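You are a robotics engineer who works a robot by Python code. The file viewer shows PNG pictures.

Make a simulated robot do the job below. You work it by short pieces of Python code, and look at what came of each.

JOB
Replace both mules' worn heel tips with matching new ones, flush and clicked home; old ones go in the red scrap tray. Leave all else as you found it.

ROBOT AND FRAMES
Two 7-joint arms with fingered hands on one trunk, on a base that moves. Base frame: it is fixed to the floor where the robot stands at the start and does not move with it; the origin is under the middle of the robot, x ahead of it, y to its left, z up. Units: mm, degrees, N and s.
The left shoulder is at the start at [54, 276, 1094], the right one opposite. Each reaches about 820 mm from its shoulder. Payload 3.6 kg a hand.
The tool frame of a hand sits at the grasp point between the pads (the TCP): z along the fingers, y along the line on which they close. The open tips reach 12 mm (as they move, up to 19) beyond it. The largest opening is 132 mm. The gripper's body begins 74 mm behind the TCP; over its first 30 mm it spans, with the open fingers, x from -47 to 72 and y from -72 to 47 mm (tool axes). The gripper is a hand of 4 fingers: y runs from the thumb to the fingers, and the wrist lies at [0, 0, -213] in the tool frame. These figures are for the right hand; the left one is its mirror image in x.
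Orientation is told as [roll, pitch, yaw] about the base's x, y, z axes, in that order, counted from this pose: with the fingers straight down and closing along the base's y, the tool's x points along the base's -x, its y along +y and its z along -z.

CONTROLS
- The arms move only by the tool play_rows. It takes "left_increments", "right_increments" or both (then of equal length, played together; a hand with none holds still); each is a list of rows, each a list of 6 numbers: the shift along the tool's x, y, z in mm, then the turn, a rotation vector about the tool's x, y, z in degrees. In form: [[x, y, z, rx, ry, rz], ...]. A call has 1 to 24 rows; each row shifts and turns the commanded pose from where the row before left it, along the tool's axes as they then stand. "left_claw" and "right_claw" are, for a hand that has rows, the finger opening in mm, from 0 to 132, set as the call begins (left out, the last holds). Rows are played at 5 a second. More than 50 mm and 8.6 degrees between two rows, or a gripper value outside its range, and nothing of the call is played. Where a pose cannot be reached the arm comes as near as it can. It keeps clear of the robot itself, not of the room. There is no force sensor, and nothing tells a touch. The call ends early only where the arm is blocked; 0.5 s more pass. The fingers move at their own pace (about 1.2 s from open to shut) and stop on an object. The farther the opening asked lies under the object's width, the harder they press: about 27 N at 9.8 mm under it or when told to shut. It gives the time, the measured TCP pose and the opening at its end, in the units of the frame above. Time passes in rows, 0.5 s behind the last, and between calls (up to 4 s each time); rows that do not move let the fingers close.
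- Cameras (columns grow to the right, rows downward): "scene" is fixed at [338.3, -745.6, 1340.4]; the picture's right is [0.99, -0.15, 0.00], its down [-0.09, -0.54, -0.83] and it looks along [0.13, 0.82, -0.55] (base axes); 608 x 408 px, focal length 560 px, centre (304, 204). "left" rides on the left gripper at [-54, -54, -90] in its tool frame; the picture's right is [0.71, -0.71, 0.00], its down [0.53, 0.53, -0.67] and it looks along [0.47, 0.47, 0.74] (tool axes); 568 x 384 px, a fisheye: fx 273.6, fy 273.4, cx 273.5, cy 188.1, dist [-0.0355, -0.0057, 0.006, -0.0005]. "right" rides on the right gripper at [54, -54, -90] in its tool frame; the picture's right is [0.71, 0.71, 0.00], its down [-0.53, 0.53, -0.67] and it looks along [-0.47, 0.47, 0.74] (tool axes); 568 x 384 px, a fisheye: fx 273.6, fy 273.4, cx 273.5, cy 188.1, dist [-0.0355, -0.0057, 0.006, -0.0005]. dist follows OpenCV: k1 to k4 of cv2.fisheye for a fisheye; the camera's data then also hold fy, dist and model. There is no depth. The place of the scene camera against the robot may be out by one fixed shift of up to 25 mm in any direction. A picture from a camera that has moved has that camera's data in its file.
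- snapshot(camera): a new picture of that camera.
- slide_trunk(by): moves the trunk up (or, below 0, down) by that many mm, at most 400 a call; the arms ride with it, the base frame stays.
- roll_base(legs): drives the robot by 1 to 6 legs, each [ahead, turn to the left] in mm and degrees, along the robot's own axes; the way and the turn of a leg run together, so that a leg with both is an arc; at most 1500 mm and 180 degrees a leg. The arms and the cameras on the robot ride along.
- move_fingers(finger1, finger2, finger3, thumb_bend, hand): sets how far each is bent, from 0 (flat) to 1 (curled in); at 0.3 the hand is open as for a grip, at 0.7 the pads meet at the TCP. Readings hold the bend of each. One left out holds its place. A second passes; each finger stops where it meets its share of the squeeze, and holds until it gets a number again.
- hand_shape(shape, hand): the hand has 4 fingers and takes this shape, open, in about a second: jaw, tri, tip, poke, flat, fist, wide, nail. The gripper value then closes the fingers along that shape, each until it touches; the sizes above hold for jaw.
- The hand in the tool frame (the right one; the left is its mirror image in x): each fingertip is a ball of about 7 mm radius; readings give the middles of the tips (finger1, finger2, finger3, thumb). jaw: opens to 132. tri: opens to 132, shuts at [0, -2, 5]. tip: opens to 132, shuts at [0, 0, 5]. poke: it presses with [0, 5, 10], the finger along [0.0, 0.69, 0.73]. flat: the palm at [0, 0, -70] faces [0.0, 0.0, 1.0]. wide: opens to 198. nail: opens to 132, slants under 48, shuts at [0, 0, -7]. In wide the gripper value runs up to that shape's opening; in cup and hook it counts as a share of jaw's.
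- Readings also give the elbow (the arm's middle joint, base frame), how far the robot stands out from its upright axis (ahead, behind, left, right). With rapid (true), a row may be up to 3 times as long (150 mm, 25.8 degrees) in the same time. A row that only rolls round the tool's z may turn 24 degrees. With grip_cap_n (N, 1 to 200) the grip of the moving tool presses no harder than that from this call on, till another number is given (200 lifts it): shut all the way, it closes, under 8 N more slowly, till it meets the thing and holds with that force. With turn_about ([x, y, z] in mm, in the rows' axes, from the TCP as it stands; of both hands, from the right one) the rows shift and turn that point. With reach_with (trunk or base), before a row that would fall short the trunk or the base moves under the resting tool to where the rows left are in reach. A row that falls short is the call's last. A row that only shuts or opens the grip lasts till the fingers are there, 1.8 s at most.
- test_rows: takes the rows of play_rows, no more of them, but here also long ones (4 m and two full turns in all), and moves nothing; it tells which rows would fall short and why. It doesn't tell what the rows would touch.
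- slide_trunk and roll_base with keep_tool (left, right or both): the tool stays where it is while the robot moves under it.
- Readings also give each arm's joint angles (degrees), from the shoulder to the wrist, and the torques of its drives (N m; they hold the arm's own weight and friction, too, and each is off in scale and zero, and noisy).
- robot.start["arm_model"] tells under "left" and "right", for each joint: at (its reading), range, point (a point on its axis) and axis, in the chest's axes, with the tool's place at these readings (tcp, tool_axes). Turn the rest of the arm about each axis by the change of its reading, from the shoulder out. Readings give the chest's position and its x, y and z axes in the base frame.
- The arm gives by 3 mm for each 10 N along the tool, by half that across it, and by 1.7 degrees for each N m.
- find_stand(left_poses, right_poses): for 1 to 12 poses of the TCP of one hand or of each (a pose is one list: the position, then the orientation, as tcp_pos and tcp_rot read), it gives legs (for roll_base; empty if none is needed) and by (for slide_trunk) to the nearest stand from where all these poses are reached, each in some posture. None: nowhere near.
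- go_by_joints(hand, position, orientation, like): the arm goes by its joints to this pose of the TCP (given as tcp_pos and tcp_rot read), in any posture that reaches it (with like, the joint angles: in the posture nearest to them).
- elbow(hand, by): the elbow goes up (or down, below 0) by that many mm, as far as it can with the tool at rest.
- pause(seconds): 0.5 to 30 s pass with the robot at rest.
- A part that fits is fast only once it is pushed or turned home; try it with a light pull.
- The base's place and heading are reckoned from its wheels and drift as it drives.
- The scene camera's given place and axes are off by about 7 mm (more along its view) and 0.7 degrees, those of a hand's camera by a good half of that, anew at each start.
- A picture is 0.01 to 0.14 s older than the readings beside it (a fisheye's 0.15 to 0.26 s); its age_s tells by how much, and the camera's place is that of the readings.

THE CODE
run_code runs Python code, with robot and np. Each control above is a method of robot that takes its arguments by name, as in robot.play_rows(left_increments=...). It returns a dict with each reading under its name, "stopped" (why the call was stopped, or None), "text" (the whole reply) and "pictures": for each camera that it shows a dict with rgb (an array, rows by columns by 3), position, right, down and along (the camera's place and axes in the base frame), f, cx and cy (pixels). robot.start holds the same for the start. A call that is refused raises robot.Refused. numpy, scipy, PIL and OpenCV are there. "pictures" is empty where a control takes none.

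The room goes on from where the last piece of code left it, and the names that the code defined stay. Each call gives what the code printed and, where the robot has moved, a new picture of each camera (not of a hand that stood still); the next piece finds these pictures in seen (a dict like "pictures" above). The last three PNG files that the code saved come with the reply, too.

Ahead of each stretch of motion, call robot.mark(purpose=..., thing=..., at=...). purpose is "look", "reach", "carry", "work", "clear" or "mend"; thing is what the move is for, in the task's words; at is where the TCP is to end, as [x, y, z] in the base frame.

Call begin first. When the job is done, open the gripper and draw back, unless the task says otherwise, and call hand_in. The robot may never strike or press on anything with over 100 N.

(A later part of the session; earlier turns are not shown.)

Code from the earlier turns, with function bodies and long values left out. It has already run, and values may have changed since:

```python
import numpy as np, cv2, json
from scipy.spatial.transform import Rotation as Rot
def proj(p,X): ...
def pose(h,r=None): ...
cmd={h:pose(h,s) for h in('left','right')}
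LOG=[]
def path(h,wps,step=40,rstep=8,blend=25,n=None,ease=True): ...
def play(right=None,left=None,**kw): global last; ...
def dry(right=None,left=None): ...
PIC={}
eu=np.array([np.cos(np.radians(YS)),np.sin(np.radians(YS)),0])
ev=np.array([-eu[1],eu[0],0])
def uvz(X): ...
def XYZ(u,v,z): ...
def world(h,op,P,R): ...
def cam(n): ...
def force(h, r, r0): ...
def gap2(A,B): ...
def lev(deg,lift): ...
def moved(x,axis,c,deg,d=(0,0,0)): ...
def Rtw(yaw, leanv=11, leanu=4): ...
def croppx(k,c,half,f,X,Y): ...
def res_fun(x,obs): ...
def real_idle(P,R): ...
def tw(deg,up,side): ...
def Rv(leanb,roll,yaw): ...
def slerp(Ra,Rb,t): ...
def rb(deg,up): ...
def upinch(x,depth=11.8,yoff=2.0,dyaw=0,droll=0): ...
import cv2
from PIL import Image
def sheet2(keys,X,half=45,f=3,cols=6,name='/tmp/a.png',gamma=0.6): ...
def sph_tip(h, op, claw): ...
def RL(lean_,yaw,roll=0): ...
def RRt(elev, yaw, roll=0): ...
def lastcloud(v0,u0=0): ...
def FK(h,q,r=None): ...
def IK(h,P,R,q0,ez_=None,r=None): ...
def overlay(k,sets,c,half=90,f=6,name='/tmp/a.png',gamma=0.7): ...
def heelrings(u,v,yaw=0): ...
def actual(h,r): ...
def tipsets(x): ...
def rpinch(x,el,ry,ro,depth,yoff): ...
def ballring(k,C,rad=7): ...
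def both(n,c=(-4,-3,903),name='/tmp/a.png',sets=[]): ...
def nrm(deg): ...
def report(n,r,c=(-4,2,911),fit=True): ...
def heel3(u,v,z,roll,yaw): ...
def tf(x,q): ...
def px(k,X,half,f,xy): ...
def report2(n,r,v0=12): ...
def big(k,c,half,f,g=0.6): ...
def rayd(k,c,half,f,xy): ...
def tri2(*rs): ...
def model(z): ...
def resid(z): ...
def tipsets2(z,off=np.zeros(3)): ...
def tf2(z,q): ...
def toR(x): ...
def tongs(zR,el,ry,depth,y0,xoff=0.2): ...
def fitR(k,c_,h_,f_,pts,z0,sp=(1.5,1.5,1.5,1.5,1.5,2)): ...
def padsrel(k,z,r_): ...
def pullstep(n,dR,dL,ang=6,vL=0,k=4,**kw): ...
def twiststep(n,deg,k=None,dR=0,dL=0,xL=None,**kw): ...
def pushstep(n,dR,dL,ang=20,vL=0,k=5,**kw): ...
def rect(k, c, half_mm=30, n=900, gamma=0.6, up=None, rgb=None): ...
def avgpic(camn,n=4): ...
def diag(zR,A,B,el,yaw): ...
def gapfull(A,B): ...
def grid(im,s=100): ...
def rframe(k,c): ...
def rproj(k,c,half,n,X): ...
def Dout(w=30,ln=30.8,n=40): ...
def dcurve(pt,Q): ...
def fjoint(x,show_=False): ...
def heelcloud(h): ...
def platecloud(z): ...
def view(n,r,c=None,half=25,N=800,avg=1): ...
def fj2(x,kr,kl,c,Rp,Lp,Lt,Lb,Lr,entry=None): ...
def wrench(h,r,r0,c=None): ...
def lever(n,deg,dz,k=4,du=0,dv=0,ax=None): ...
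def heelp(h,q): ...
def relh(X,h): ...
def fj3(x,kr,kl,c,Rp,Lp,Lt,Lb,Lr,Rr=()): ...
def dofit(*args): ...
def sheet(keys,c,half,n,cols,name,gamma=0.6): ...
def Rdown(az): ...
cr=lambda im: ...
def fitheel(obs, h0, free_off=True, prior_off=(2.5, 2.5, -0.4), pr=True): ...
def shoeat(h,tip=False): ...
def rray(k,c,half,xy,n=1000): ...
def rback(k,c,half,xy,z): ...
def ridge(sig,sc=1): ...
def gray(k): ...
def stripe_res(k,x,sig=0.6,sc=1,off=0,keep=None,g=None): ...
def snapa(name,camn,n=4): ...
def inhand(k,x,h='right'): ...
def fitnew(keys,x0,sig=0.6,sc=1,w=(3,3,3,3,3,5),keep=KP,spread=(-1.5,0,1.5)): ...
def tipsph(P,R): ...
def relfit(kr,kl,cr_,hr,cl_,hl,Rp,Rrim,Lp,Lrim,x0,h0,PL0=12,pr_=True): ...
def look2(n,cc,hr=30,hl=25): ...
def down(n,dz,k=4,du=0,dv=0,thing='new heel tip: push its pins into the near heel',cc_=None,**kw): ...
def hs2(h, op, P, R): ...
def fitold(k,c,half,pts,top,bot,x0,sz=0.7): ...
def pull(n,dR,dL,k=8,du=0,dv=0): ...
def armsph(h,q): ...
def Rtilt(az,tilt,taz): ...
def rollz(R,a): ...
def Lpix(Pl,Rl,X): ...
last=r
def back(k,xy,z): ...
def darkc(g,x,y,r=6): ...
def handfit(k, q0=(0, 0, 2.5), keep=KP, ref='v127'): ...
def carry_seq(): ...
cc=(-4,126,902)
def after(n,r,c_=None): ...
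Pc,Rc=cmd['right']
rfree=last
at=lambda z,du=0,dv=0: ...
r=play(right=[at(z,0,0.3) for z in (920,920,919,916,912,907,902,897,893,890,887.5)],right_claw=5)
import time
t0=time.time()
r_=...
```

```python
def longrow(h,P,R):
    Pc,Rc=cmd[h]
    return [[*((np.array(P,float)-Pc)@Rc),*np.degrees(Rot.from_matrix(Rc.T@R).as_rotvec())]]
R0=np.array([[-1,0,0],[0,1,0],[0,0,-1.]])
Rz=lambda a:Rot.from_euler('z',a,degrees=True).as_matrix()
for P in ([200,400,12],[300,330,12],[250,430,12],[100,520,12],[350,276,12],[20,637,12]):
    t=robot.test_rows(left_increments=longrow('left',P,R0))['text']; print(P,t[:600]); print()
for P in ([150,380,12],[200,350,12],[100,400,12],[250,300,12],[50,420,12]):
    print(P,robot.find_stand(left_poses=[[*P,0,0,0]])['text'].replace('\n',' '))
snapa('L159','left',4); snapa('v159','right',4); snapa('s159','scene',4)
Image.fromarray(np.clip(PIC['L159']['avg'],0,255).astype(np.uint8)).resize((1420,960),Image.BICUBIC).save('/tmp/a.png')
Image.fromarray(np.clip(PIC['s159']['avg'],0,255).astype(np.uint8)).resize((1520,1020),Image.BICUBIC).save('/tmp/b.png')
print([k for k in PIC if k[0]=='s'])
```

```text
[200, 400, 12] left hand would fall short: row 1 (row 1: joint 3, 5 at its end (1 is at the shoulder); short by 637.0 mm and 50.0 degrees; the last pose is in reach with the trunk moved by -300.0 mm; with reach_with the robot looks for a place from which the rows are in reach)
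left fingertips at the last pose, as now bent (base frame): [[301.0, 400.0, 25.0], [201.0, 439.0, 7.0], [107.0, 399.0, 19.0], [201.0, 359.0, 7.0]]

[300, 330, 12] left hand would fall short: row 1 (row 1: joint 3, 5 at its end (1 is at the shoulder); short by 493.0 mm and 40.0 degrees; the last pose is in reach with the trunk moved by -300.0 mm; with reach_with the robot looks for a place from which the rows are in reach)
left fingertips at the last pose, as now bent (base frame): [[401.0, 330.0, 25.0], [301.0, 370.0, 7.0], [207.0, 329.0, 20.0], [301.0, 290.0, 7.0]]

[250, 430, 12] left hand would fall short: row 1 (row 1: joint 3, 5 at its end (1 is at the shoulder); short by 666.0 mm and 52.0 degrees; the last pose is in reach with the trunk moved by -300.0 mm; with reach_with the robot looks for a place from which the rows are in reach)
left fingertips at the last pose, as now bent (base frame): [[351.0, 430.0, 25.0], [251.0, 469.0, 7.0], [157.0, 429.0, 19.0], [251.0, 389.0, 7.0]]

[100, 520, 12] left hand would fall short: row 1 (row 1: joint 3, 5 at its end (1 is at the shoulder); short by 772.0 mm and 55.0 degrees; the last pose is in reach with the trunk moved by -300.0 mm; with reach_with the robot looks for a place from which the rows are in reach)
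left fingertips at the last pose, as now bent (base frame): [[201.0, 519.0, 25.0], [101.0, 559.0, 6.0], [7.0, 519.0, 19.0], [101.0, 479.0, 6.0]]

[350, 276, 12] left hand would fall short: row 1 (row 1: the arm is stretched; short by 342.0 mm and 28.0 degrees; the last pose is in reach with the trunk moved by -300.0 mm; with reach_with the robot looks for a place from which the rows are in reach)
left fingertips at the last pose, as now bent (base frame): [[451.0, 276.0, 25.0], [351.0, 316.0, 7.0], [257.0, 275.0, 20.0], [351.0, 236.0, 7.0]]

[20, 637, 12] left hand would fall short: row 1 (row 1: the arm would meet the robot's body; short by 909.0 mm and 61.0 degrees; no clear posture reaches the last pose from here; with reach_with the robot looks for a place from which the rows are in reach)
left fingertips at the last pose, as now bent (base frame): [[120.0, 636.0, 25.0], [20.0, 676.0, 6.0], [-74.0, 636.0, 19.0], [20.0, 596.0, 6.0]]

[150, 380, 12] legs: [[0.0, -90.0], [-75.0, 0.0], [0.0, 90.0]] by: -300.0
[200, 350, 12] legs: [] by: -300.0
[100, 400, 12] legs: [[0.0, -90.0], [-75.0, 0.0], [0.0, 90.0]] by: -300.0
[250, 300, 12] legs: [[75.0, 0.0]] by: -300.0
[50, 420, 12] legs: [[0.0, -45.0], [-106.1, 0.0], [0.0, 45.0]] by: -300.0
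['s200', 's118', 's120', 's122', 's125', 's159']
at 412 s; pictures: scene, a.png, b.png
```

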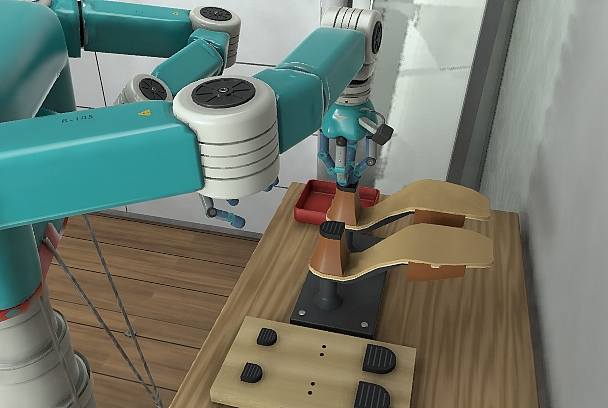

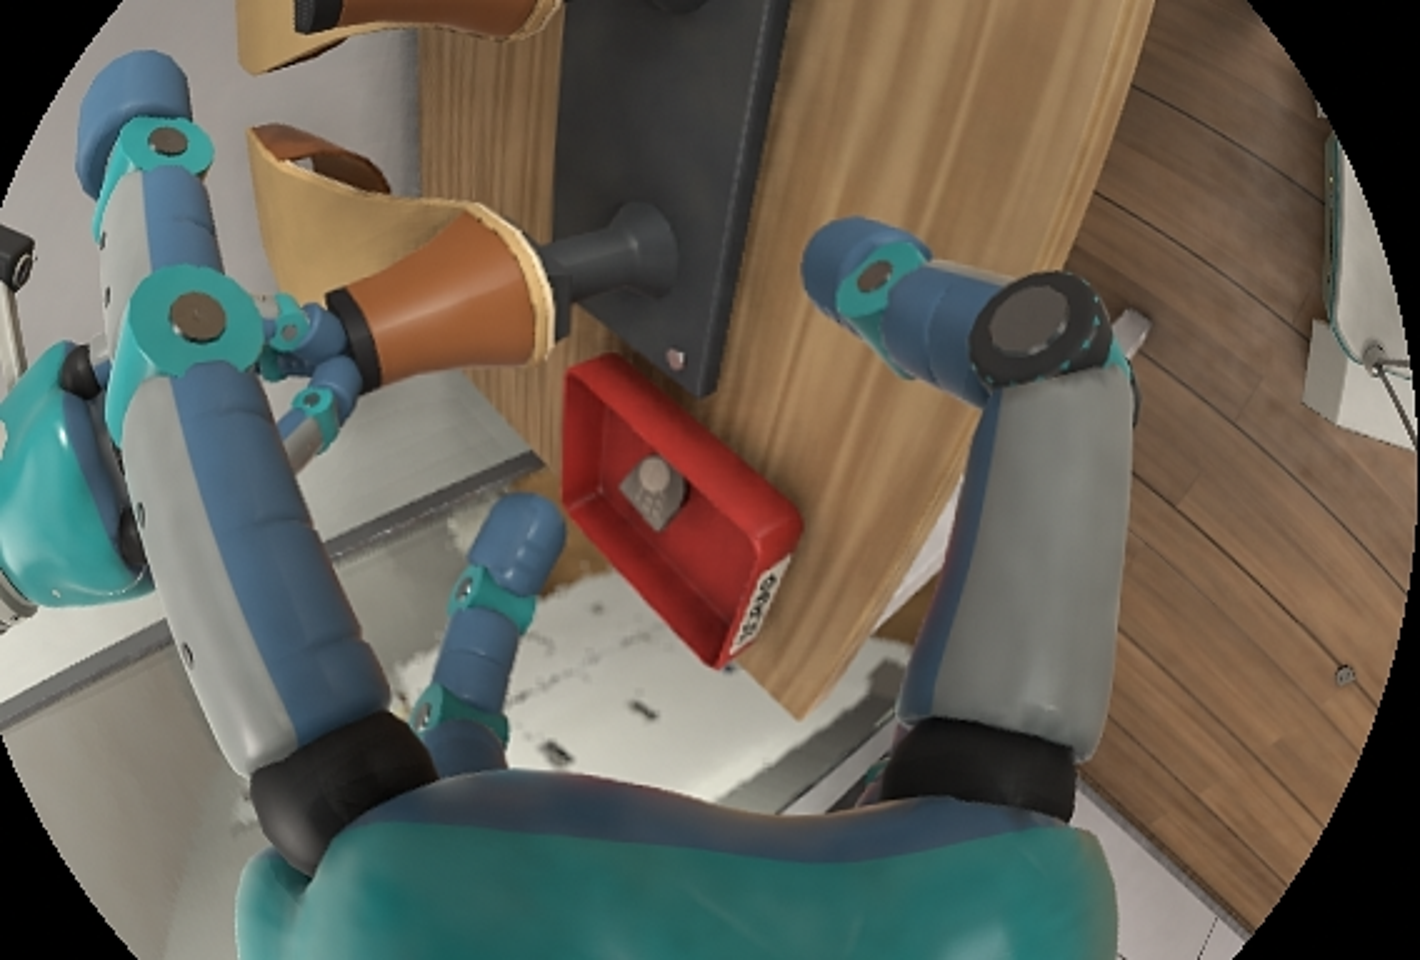

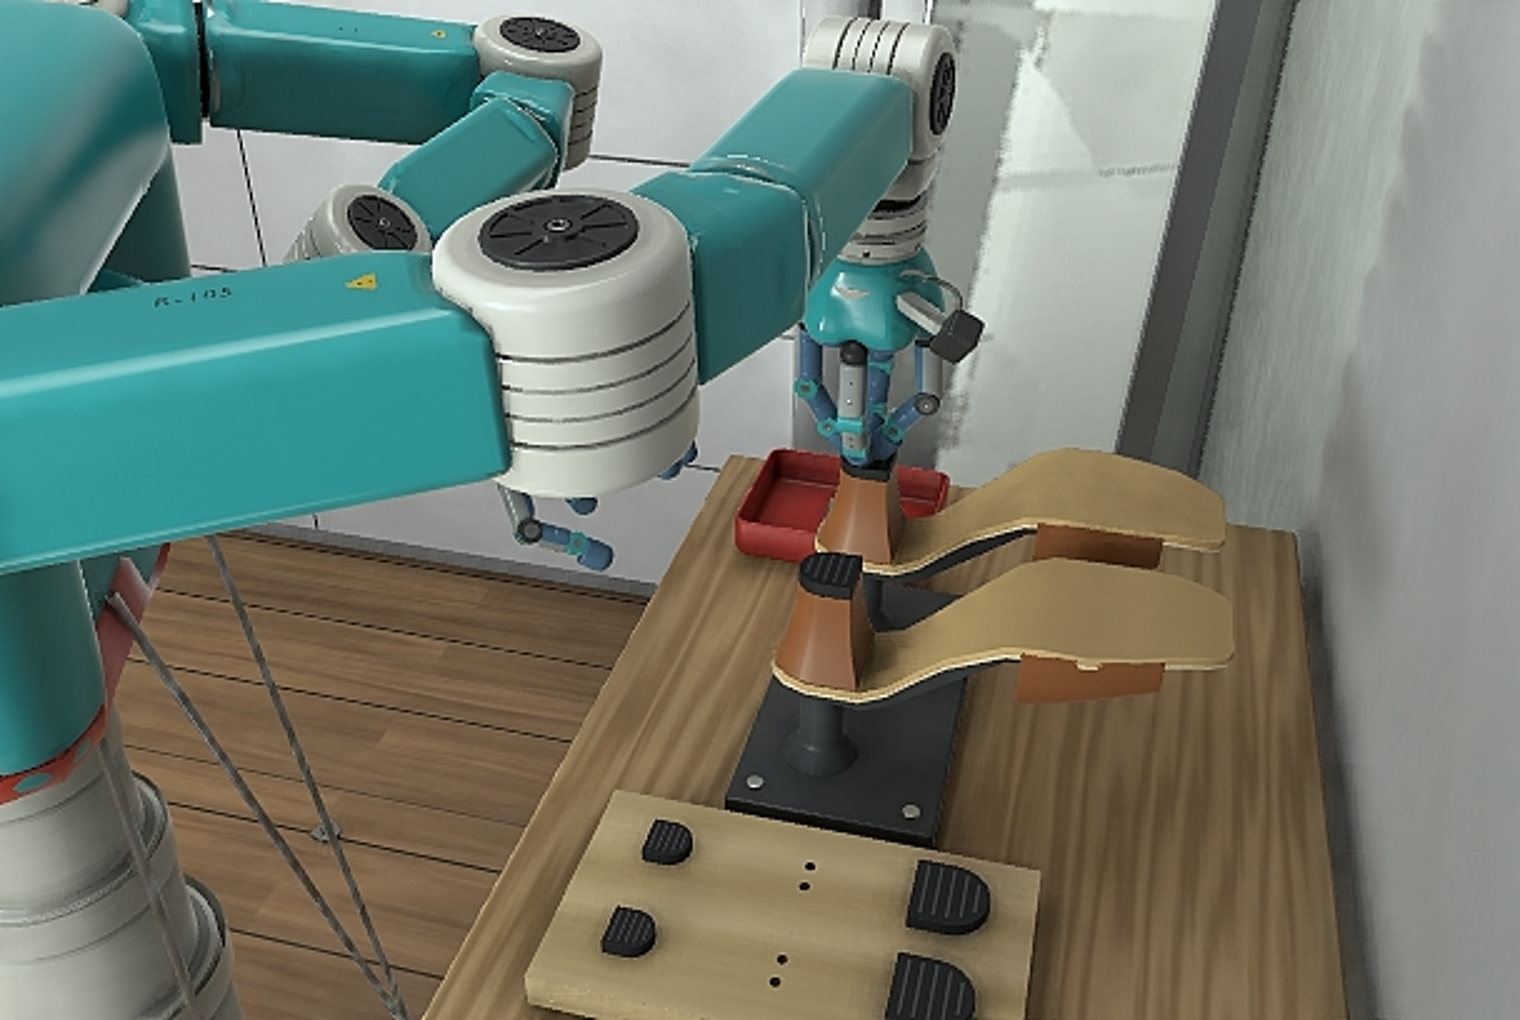

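```python
def ortho(k,x0=-1200,x1=1000,y0=-700,y1=1500,res=3,z=0):
    p=cam(k); xs=np.arange(x0,x1,res); ys=np.arange(y1,y0,-res); A,B=np.meshgrid(xs,ys)
    P=np.c_[A.ravel(),B.ravel(),np.full(A.size,z)]
    q=np.array(proj(p,P)).reshape(-1,2).astype(np.float32)
    d=(P-np.array(p['position']));d/=np.linalg.norm(d,axis=1)[:,None]; ok=d@np.array(p['along'])>0.25
    q[~ok]=-10
    im=cv2.remap(np.clip(p.get('avg',p['rgb']),0,255).astype(np.uint8),q[:,0].reshape(A.shape),q[:,1].reshape(A.shape),cv2.INTER_LINEAR)
    im=(255*(im/255.)**0.7).astype(np.uint8)
    for x in range(-1000,1001,250):
        for y in range(-500,1500,250):
            cv2.drawMarker(im,(int((x-x0)/res),int((y1-y)/res)),(255,255,0) if (x or y) else (255,0,0),cv2.MARKER_CROSS,8,1)
    return im
Image.fromarray(np.hstack([ortho('s159'),ortho('L159')])).save('/tmp/a.png')
Image.fromarray(np.hstack([ortho('v159'),ortho('v140')])).save('/tmp/b.png')
print(list(PIC.keys())[:12])
```

```text
['v1', 'v0', 'v2', 'S', 'v3', 'v4', 'v5', 'S5', 'v6', 'S6', 'L1', 'v7']
at 412 s; pictures: a.png, b.png
```

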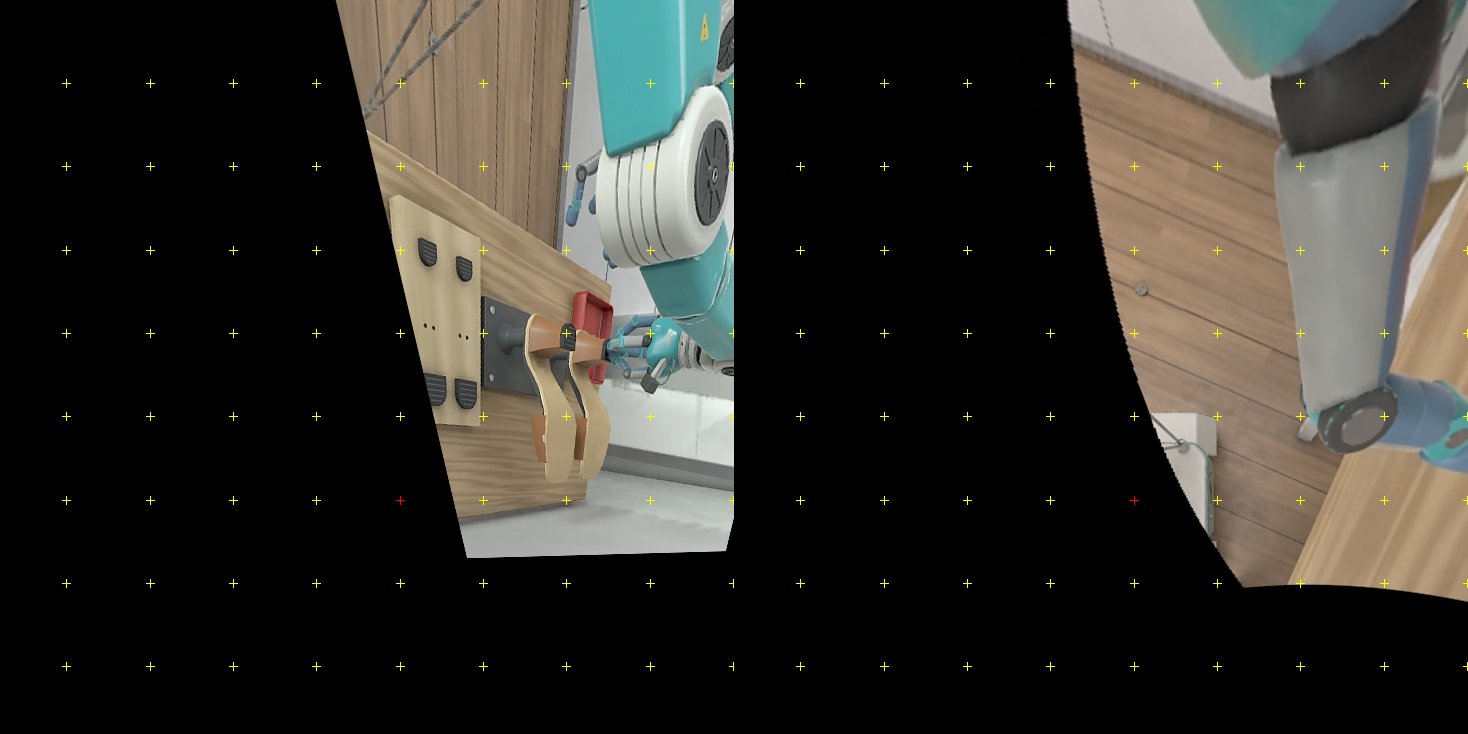

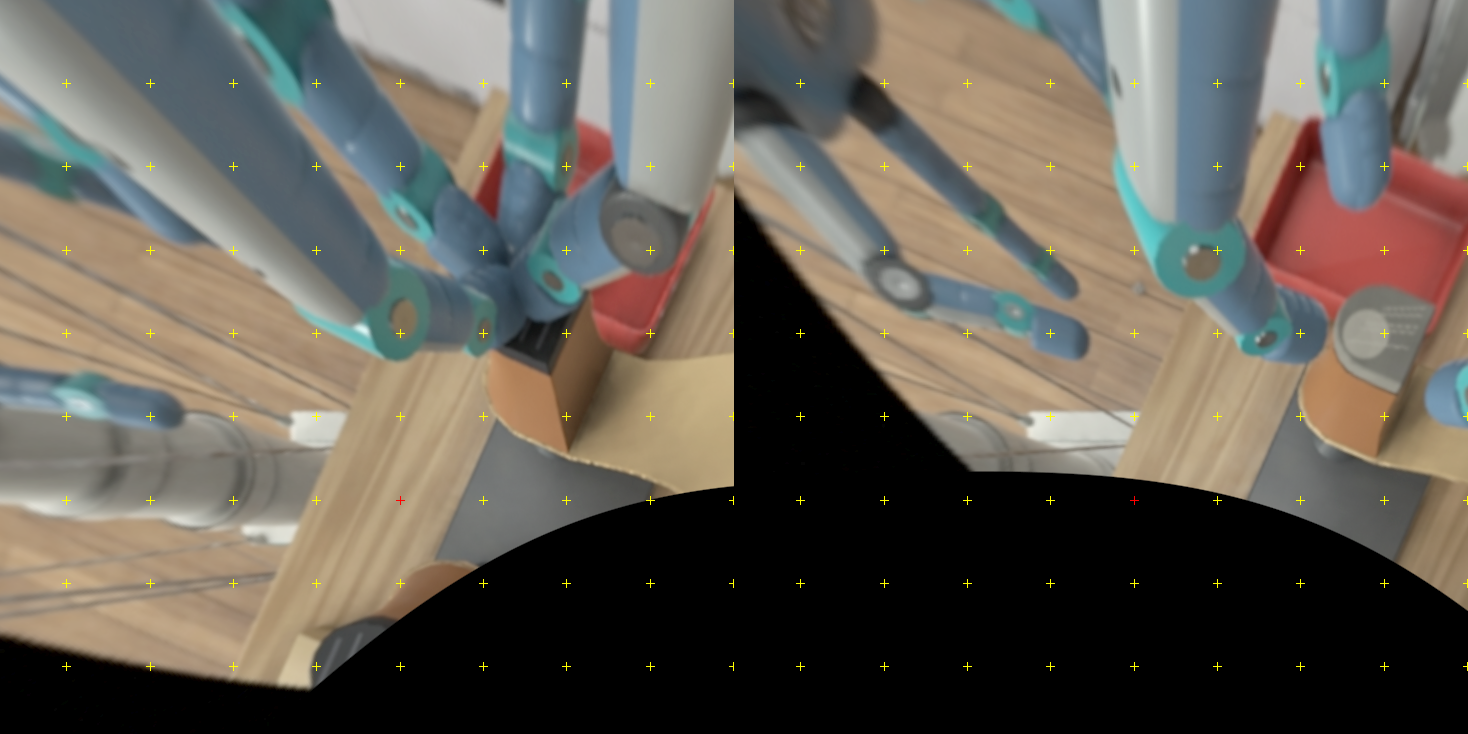

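```python
Pc,Rc=cmd['right']
seq=path('right',[[Pc[0],Pc[1],930,Rc],[505,-110,1000,Rc]],step=28,blend=14)
Lh=actual('left',last)
print(len(seq),dry(right=seq),[ (uvz(P).round(0).tolist(),gap2(world('right',[60]*4,P,R),Lh)[0]) for P,R in seq])
robot.mark(purpose='clear',thing='new heel tip on the far heel: draw back',at=seq[-1][0].round(1).tolist())
r=play(right=seq[:2]); r=play(right=seq[2:],right_claw=60) if False else r
```

```text
7 True [([-4.0, 124.0, 901.0], 59.2), ([-4.0, 122.0, 928.0], 69.3), ([-3.0, 102.0, 945.0], 75.5), ([-1.0, 80.0, 961.0], 73.3), ([0.0, 57.0, 976.0], 62.2), ([2.0, 34.0, 992.0], 60.1), ([3.0, 22.0, 1000.0], 62.9)]
t 413.4 stopped None
right pos [541.3, -16.8, 929.2] rot [-0.2, 0.0, 63.4] open 5.5 cmd [539.1 -16.6 927.6]
  tips [[9.5, 0.2, 5.0], [-0.8, 11.4, 5.9], [-10.2, -0.2, 5.7], [-0.1, -11.0, 5.9]] bend [0.68, 0.67, 0.68, 0.68]
  q [97.3, 19.6, -68.8, 59.0, -88.9, 95.6, 85.6] tq [12.01, 6.33, 4.47, -0.53, 0.04, 0.03, -0.07] elbow [366.5, -246.6, 1115.6]
at 413 s; pictures: scene, right, left
```

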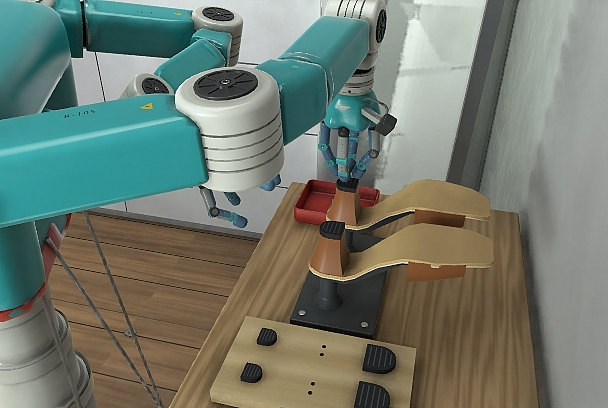

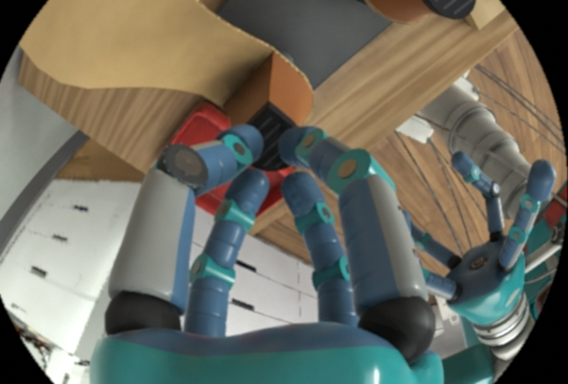

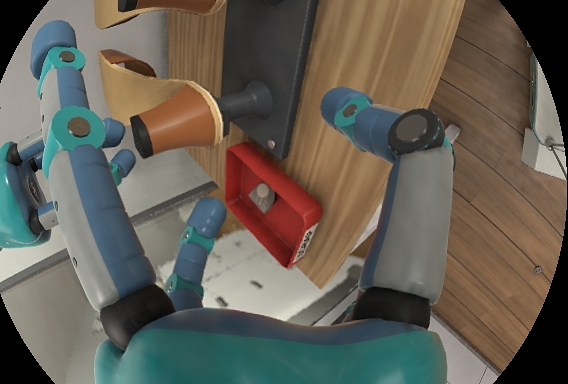

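```python
snapa('L160','left',6); snapa('S160','scene',4)
a=rect('L160',(-4,126,898),25,700,0.5,rgb=PIC['L160']['avg'])
ft=tuple(uvz(np.array([22,637,4.])))
b=rect('L160',ft,60,700,0.7,rgb=PIC['L160']['avg']); c=rect('S160',ft,60,700,0.7,rgb=PIC['S160']['avg'])
Image.fromarray(np.hstack([a,b,c])).save('/tmp/a.png')
print(XYZ(*back('S160',(130.4,333),4)).round(0),XYZ(*back('L160',(537.6,270),4)).round(0),XYZ(*back('v140',(431,121),4)).round(0))
```

```text
[ 20. 637.   4.] [ 22. 632.   4.] [ 17. 636.   4.]
at 413 s; pictures: none, as the robot has not moved
```

View /tmp/a.png

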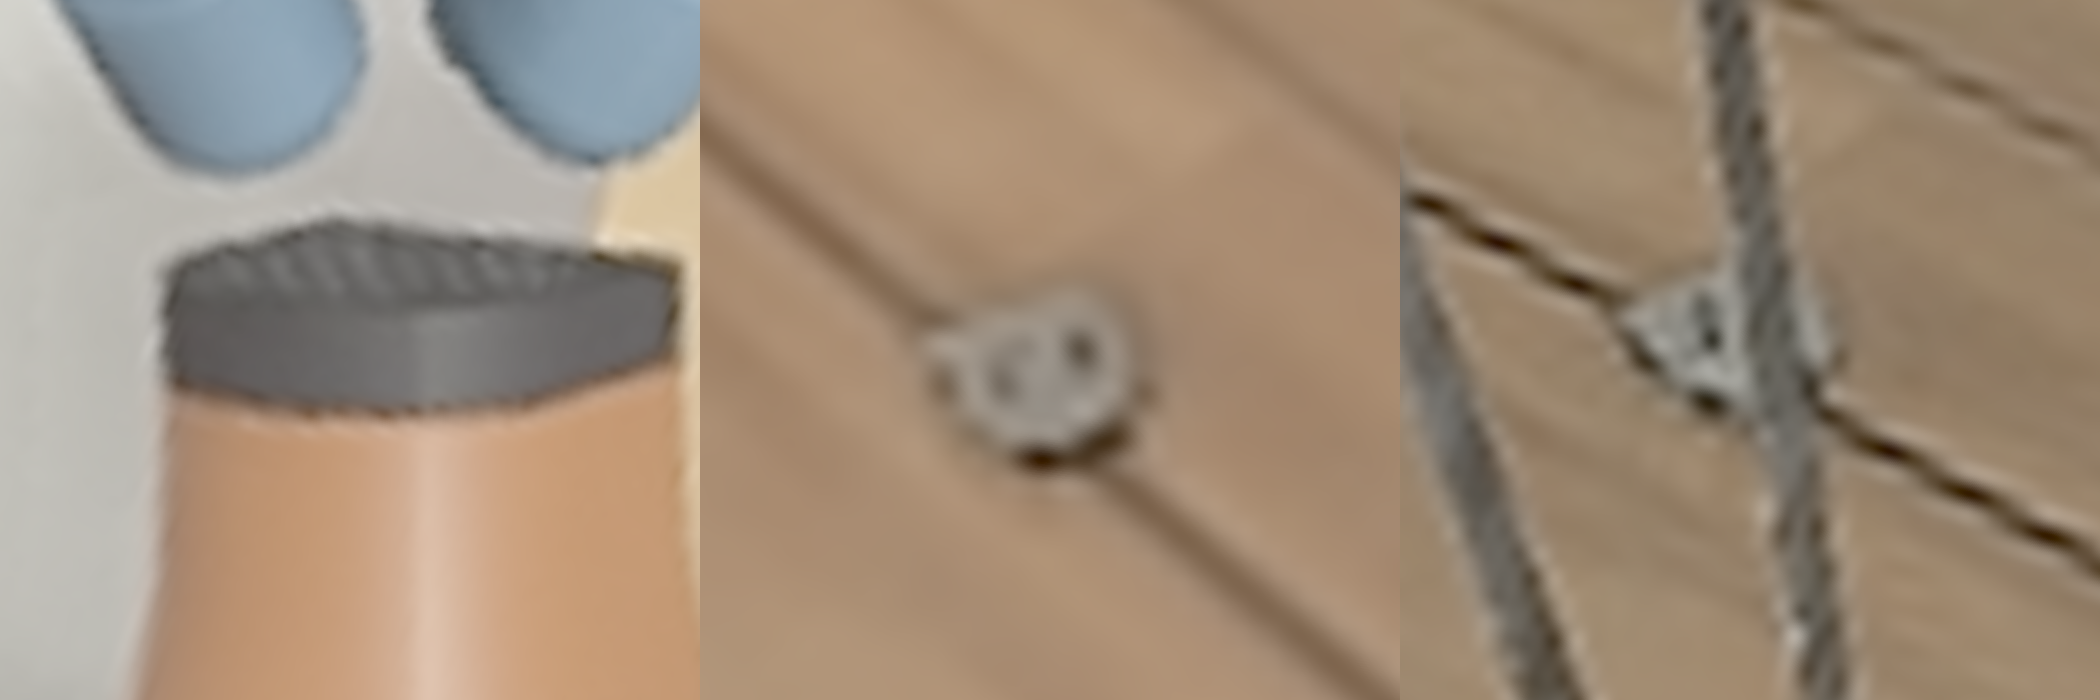

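```python
r=play(right=seq[2:],right_claw=60)
th=np.radians(128); 
robot.mark(purpose='reach',thing='old heel tip on the floor',at=[20,636,12])
r=robot.roll_base(legs=[[0,128],[230,0]]); last=r; LOG.append(r)
print(r['text'])
```

```text
t 414.9 stopped None
right pos [506.0, -108.9, 1000.9] rot [-0.2, 0.0, 63.4] open 60.0 cmd [ 505. -110. 1000.]
  tips [[36.5, -0.4, 5.2], [0.1, 37.2, 6.2], [-37.3, -0.1, 5.5], [-0.7, -35.9, 6.5]] bend [0.52, 0.52, 0.52, 0.52]
  q [98.9, 39.6, -65.9, 80.7, -80.9, 101.3, 90.0] tq [10.54, 5.24, 5.0, -1.48, -0.01, 0.01, -0.1] elbow [350.3, -347.6, 1153.8]
clock: 420.7
left_tcp_pos: [88.4, 391.9, 878.7]
left_tcp_rot: [36.4, -35.3, 13.8]
left_opening: 94.1
left_shape: fingers
left_bend: [0.0, 0.5, 0.08, 0.5]
left_fingertips: [[-99.7, 0.4, -13.0], [0.5, 40.0, 5.0], [94.4, 0.5, -7.9], [-0.8, -39.4, 5.2]]
left_joint angles: [81.5, 28.2, -79.9, 130.4, -151.0, 94.5, -34.1]
left_joint torques: [10.16, 1.7, 4.93, 1.37, -0.81, 0.03, 0.03]
left_elbow: [-236.3, 370.7, 1035.3]
right_tcp_pos: [195.9, 490.5, 999.4]
right_tcp_rot: [-0.1, 0.0, 150.0]
right_opening: 59.5
right_shape: jaw
right_bend: [0.52, 0.52, 0.52, 0.52]
right_fingertips: [[36.5, -0.4, 5.2], [0.1, 37.2, 6.2], [-37.3, -0.1, 5.5], [-0.7, -35.9, 6.5]]
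right_joint angles: [99.1, 38.9, -66.0, 80.2, -81.0, 101.2, 90.1]
right_joint torques: [10.75, 6.13, 4.62, -0.79, -0.03, -0.06, -0.02]
right_elbow: [428.0, 322.9, 1154.5]
trunk travel left (down, up): [-346.0, 329.0]
robot x, y, heading: [60.5, -10.9, 86.6]
stands out: [570.0, 260.0, 387.0, 412.0]
chest position: [60.8, 4.3, 1070.2]
chest axes: [[0.0604, 0.996, -0.0662], [-0.9982, 0.0605, -0.0001], [0.0039, 0.0661, 0.9978]]
stopped in leg 1: the robot was blocked; the commanded pose is now the measured one
at 421 s; pictures: scene, right, left
```

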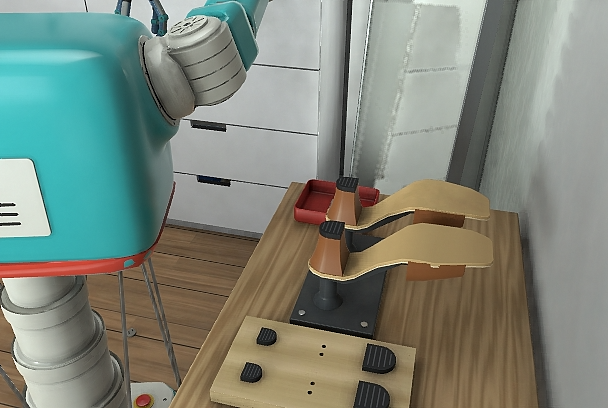

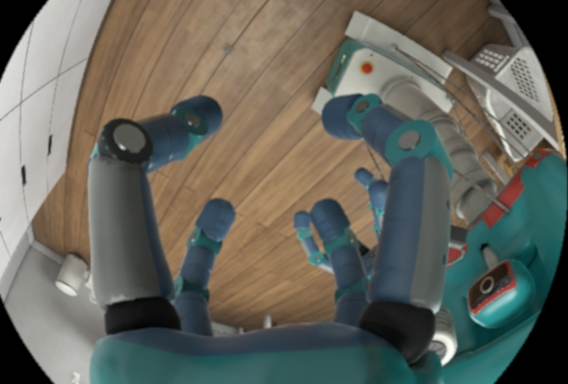

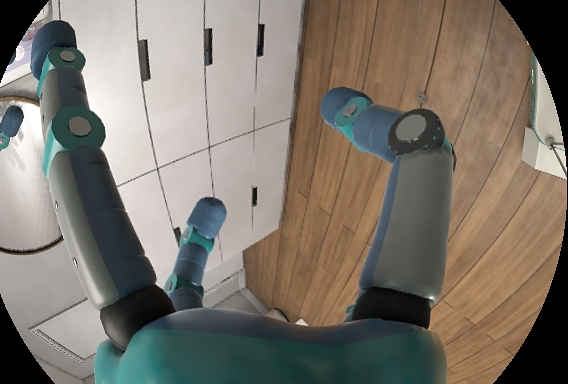

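```python
for h in ('left','right'): cmd[h]=pose(h,last)
snapa('v161','right',6); snapa('L161','left',4); snapa('S161','scene',4)
Image.fromarray((255*(np.clip(PIC['v161']['avg'],0,255)/255)**0.7).astype(np.uint8)).resize((1704,1152),Image.BICUBIC).save('/tmp/a.png')
Image.fromarray(np.hstack([ortho('v161',-900,1100,-1000,1000,2.5),ortho('L161',-900,1100,-1000,1000,2.5)])).save('/tmp/b.png')
Image.fromarray(np.clip(PIC['S161']['avg'],0,255).astype(np.uint8)).resize((1520,1020),Image.BICUBIC).save('/tmp/c.png')
print(XYZ(*back('v161',(229,48),4)).round(0),XYZ(*back('L161',(423,98),4)).round(0))
```

```text
[ -0. 623.   4.] [ -8. 627.   4.]
at 421 s; pictures: a.png, b.png, c.png
```

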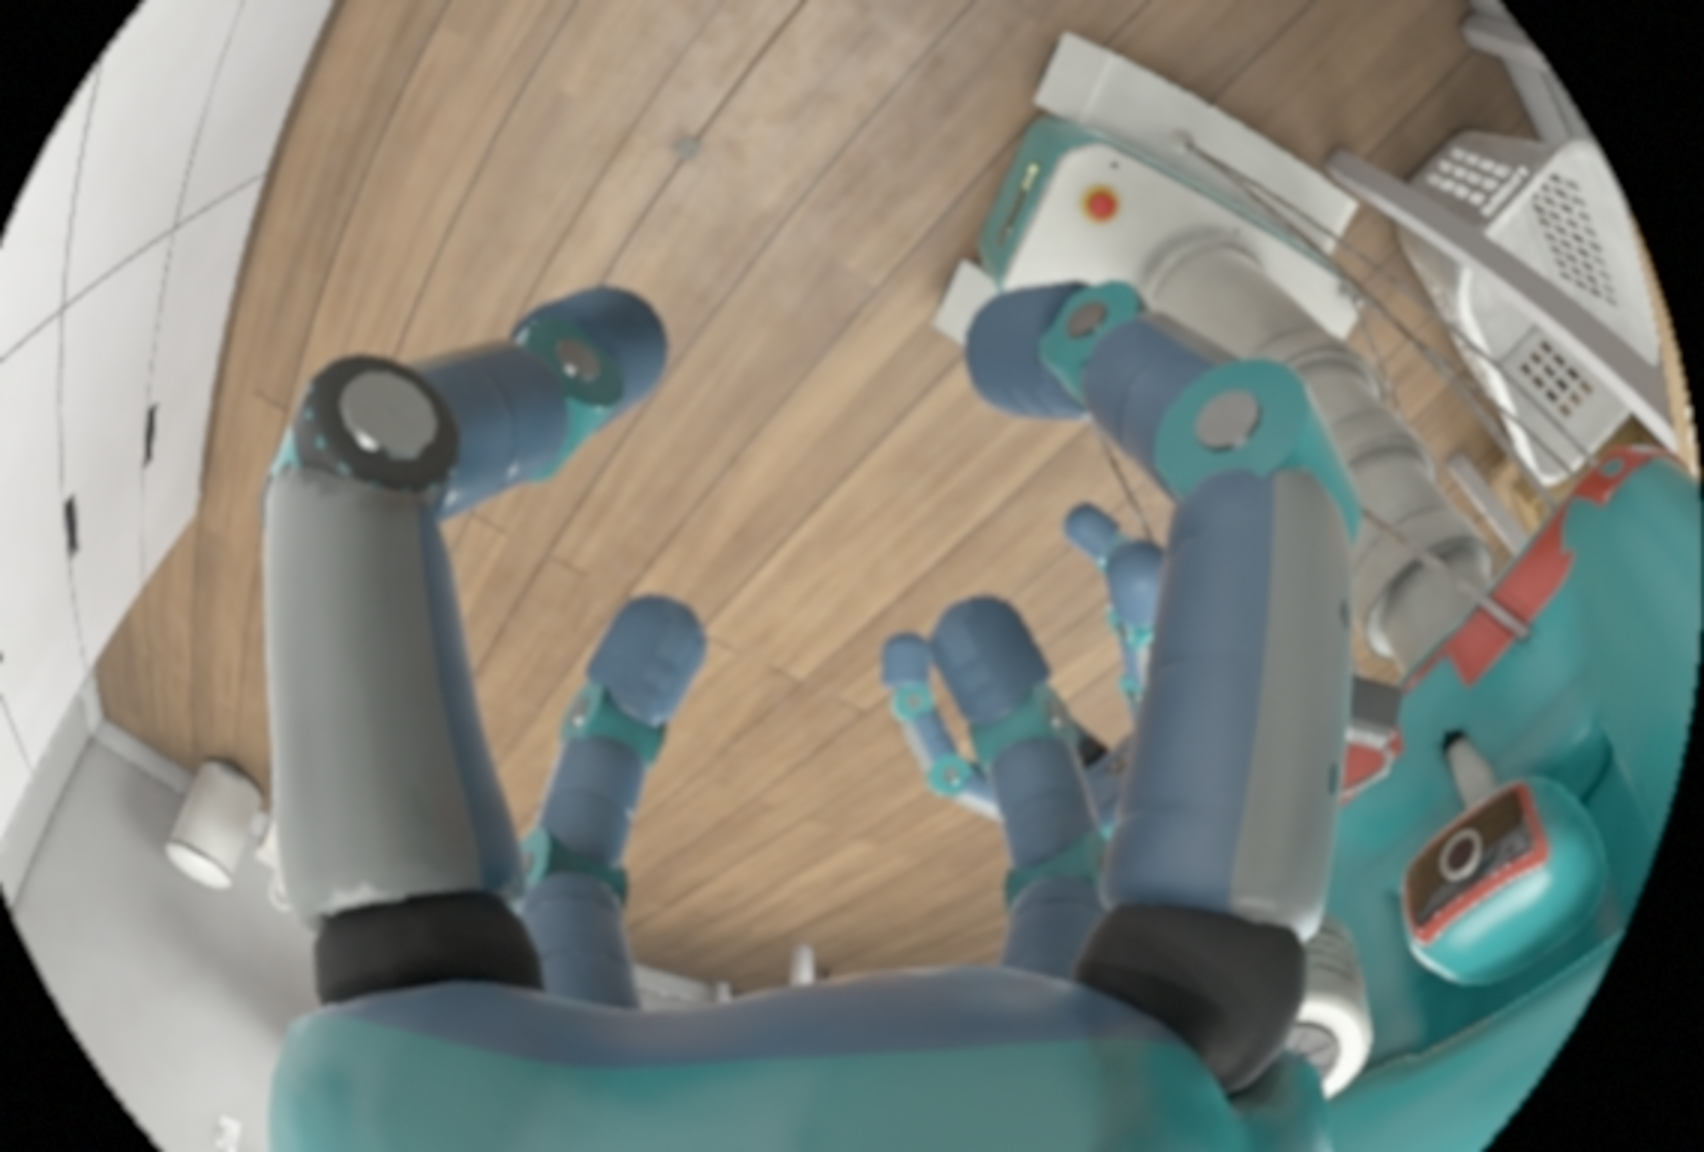

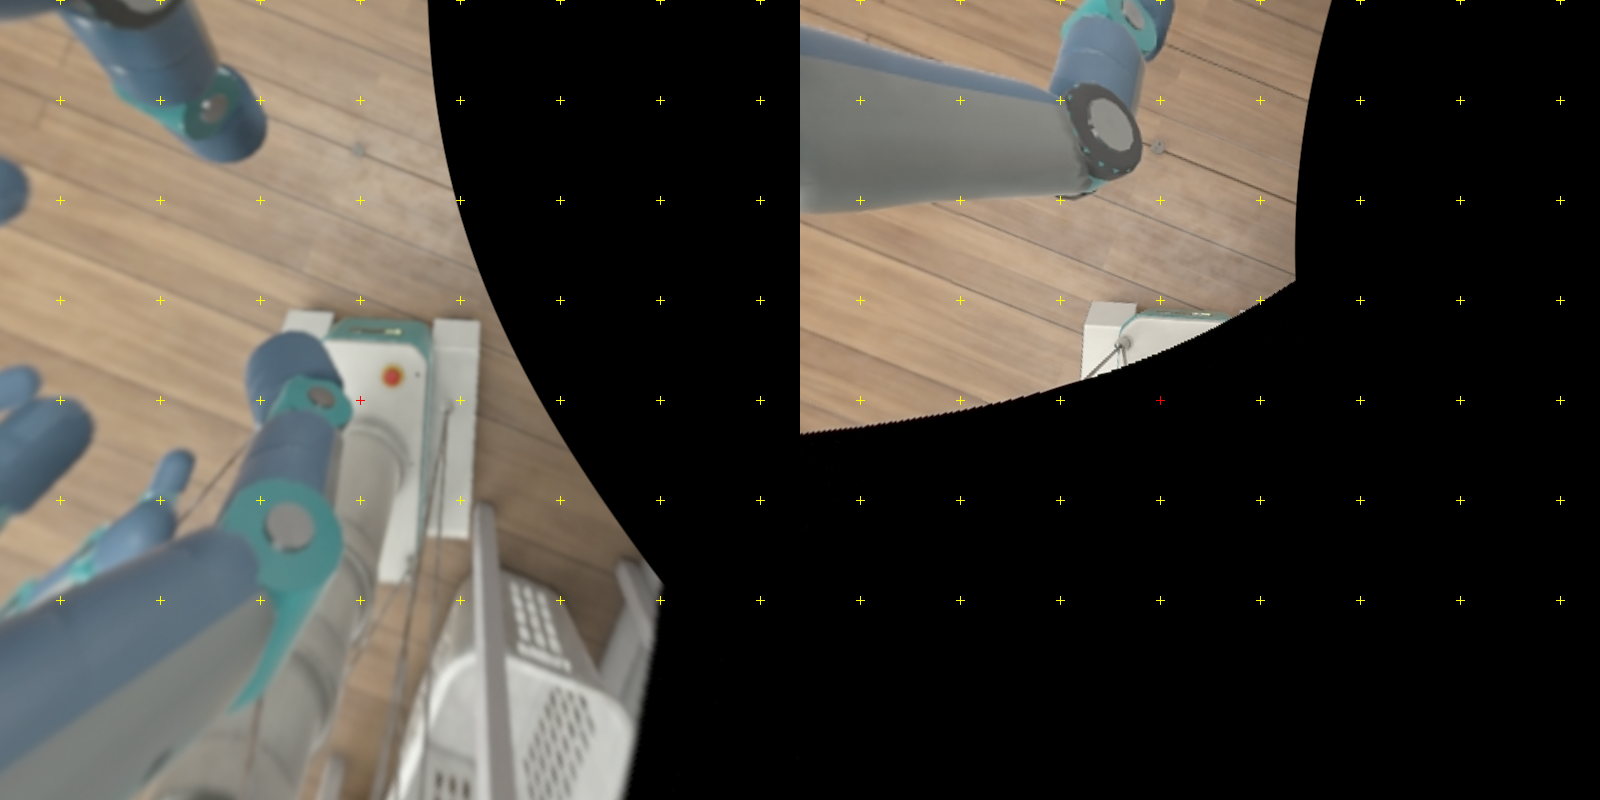

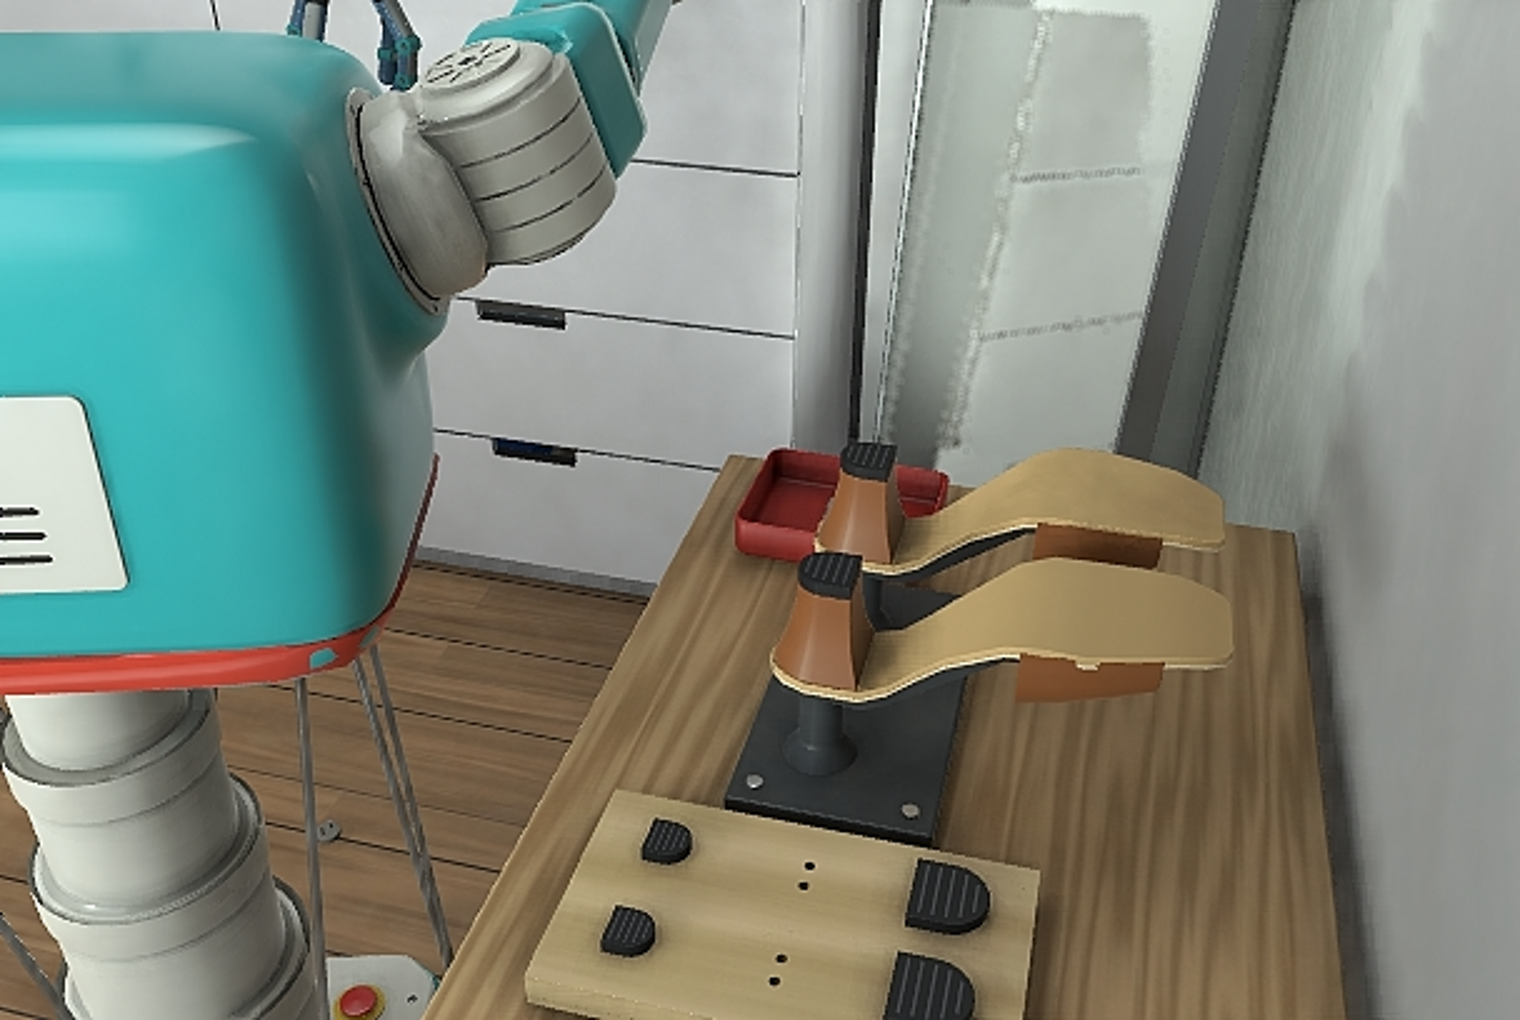

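```python
robot.mark(purpose='reach',thing='old heel tip on the floor',at=[0,625,12])
r=robot.roll_base(legs=[[125,0],[0,66],[70,0]]); last=r; LOG.append(r)
print(r['text'])
for h in ('left','right'): cmd[h]=pose(h,last)
snapa('v162','right',4); snapa('L162','left',2); snapa('S162','scene',2)
Image.fromarray(np.hstack([ortho('v162',-900,1100,-1000,1000,2.5),ortho('L162',-900,1100,-1000,1000,2.5)])).save('/tmp/b.png')
```

```text
clock: 426.1
left_tcp_pos: [-335.5, 374.4, 879.6]
left_tcp_rot: [36.5, -35.3, 81.5]
left_opening: 94.1
left_shape: fingers
left_bend: [0.0, 0.5, 0.08, 0.5]
left_fingertips: [[-99.7, 0.4, -13.0], [0.5, 40.0, 5.0], [94.4, 0.5, -7.9], [-0.8, -39.4, 5.2]]
left_joint angles: [81.5, 28.4, -79.9, 130.6, -151.0, 94.4, -34.1]
left_joint torques: [9.67, 2.55, 4.78, 0.92, -0.67, 0.02, 0.01]
left_elbow: [-439.8, 64.0, 1033.9]
right_tcp_pos: [-386.0, 509.8, 1001.0]
right_tcp_rot: [-0.2, -0.1, -142.2]
right_opening: 59.5
right_shape: jaw
right_bend: [0.52, 0.52, 0.52, 0.52]
right_fingertips: [[36.5, -0.4, 5.2], [0.1, 37.2, 6.2], [-37.3, -0.1, 5.5], [-0.7, -35.9, 6.5]]
right_joint angles: [99.2, 38.7, -66.0, 79.9, -81.0, 101.2, 90.2]
right_joint torques: [10.52, 4.56, 4.89, -0.82, -0.07, -0.15, 0.0]
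right_elbow: [-142.3, 659.4, 1154.1]
trunk travel left (down, up): [-347.0, 329.0]
robot x, y, heading: [25.6, 197.3, 154.0]
stands out: [570.0, 252.0, 388.0, 411.0]
chest position: [10.8, 203.3, 1069.2]
chest axes: [[-0.8995, 0.432, -0.0652], [-0.433, -0.9014, 0.0007], [-0.0585, 0.0289, 0.9979]]
at 426 s; pictures: scene, right, left, b.png
```

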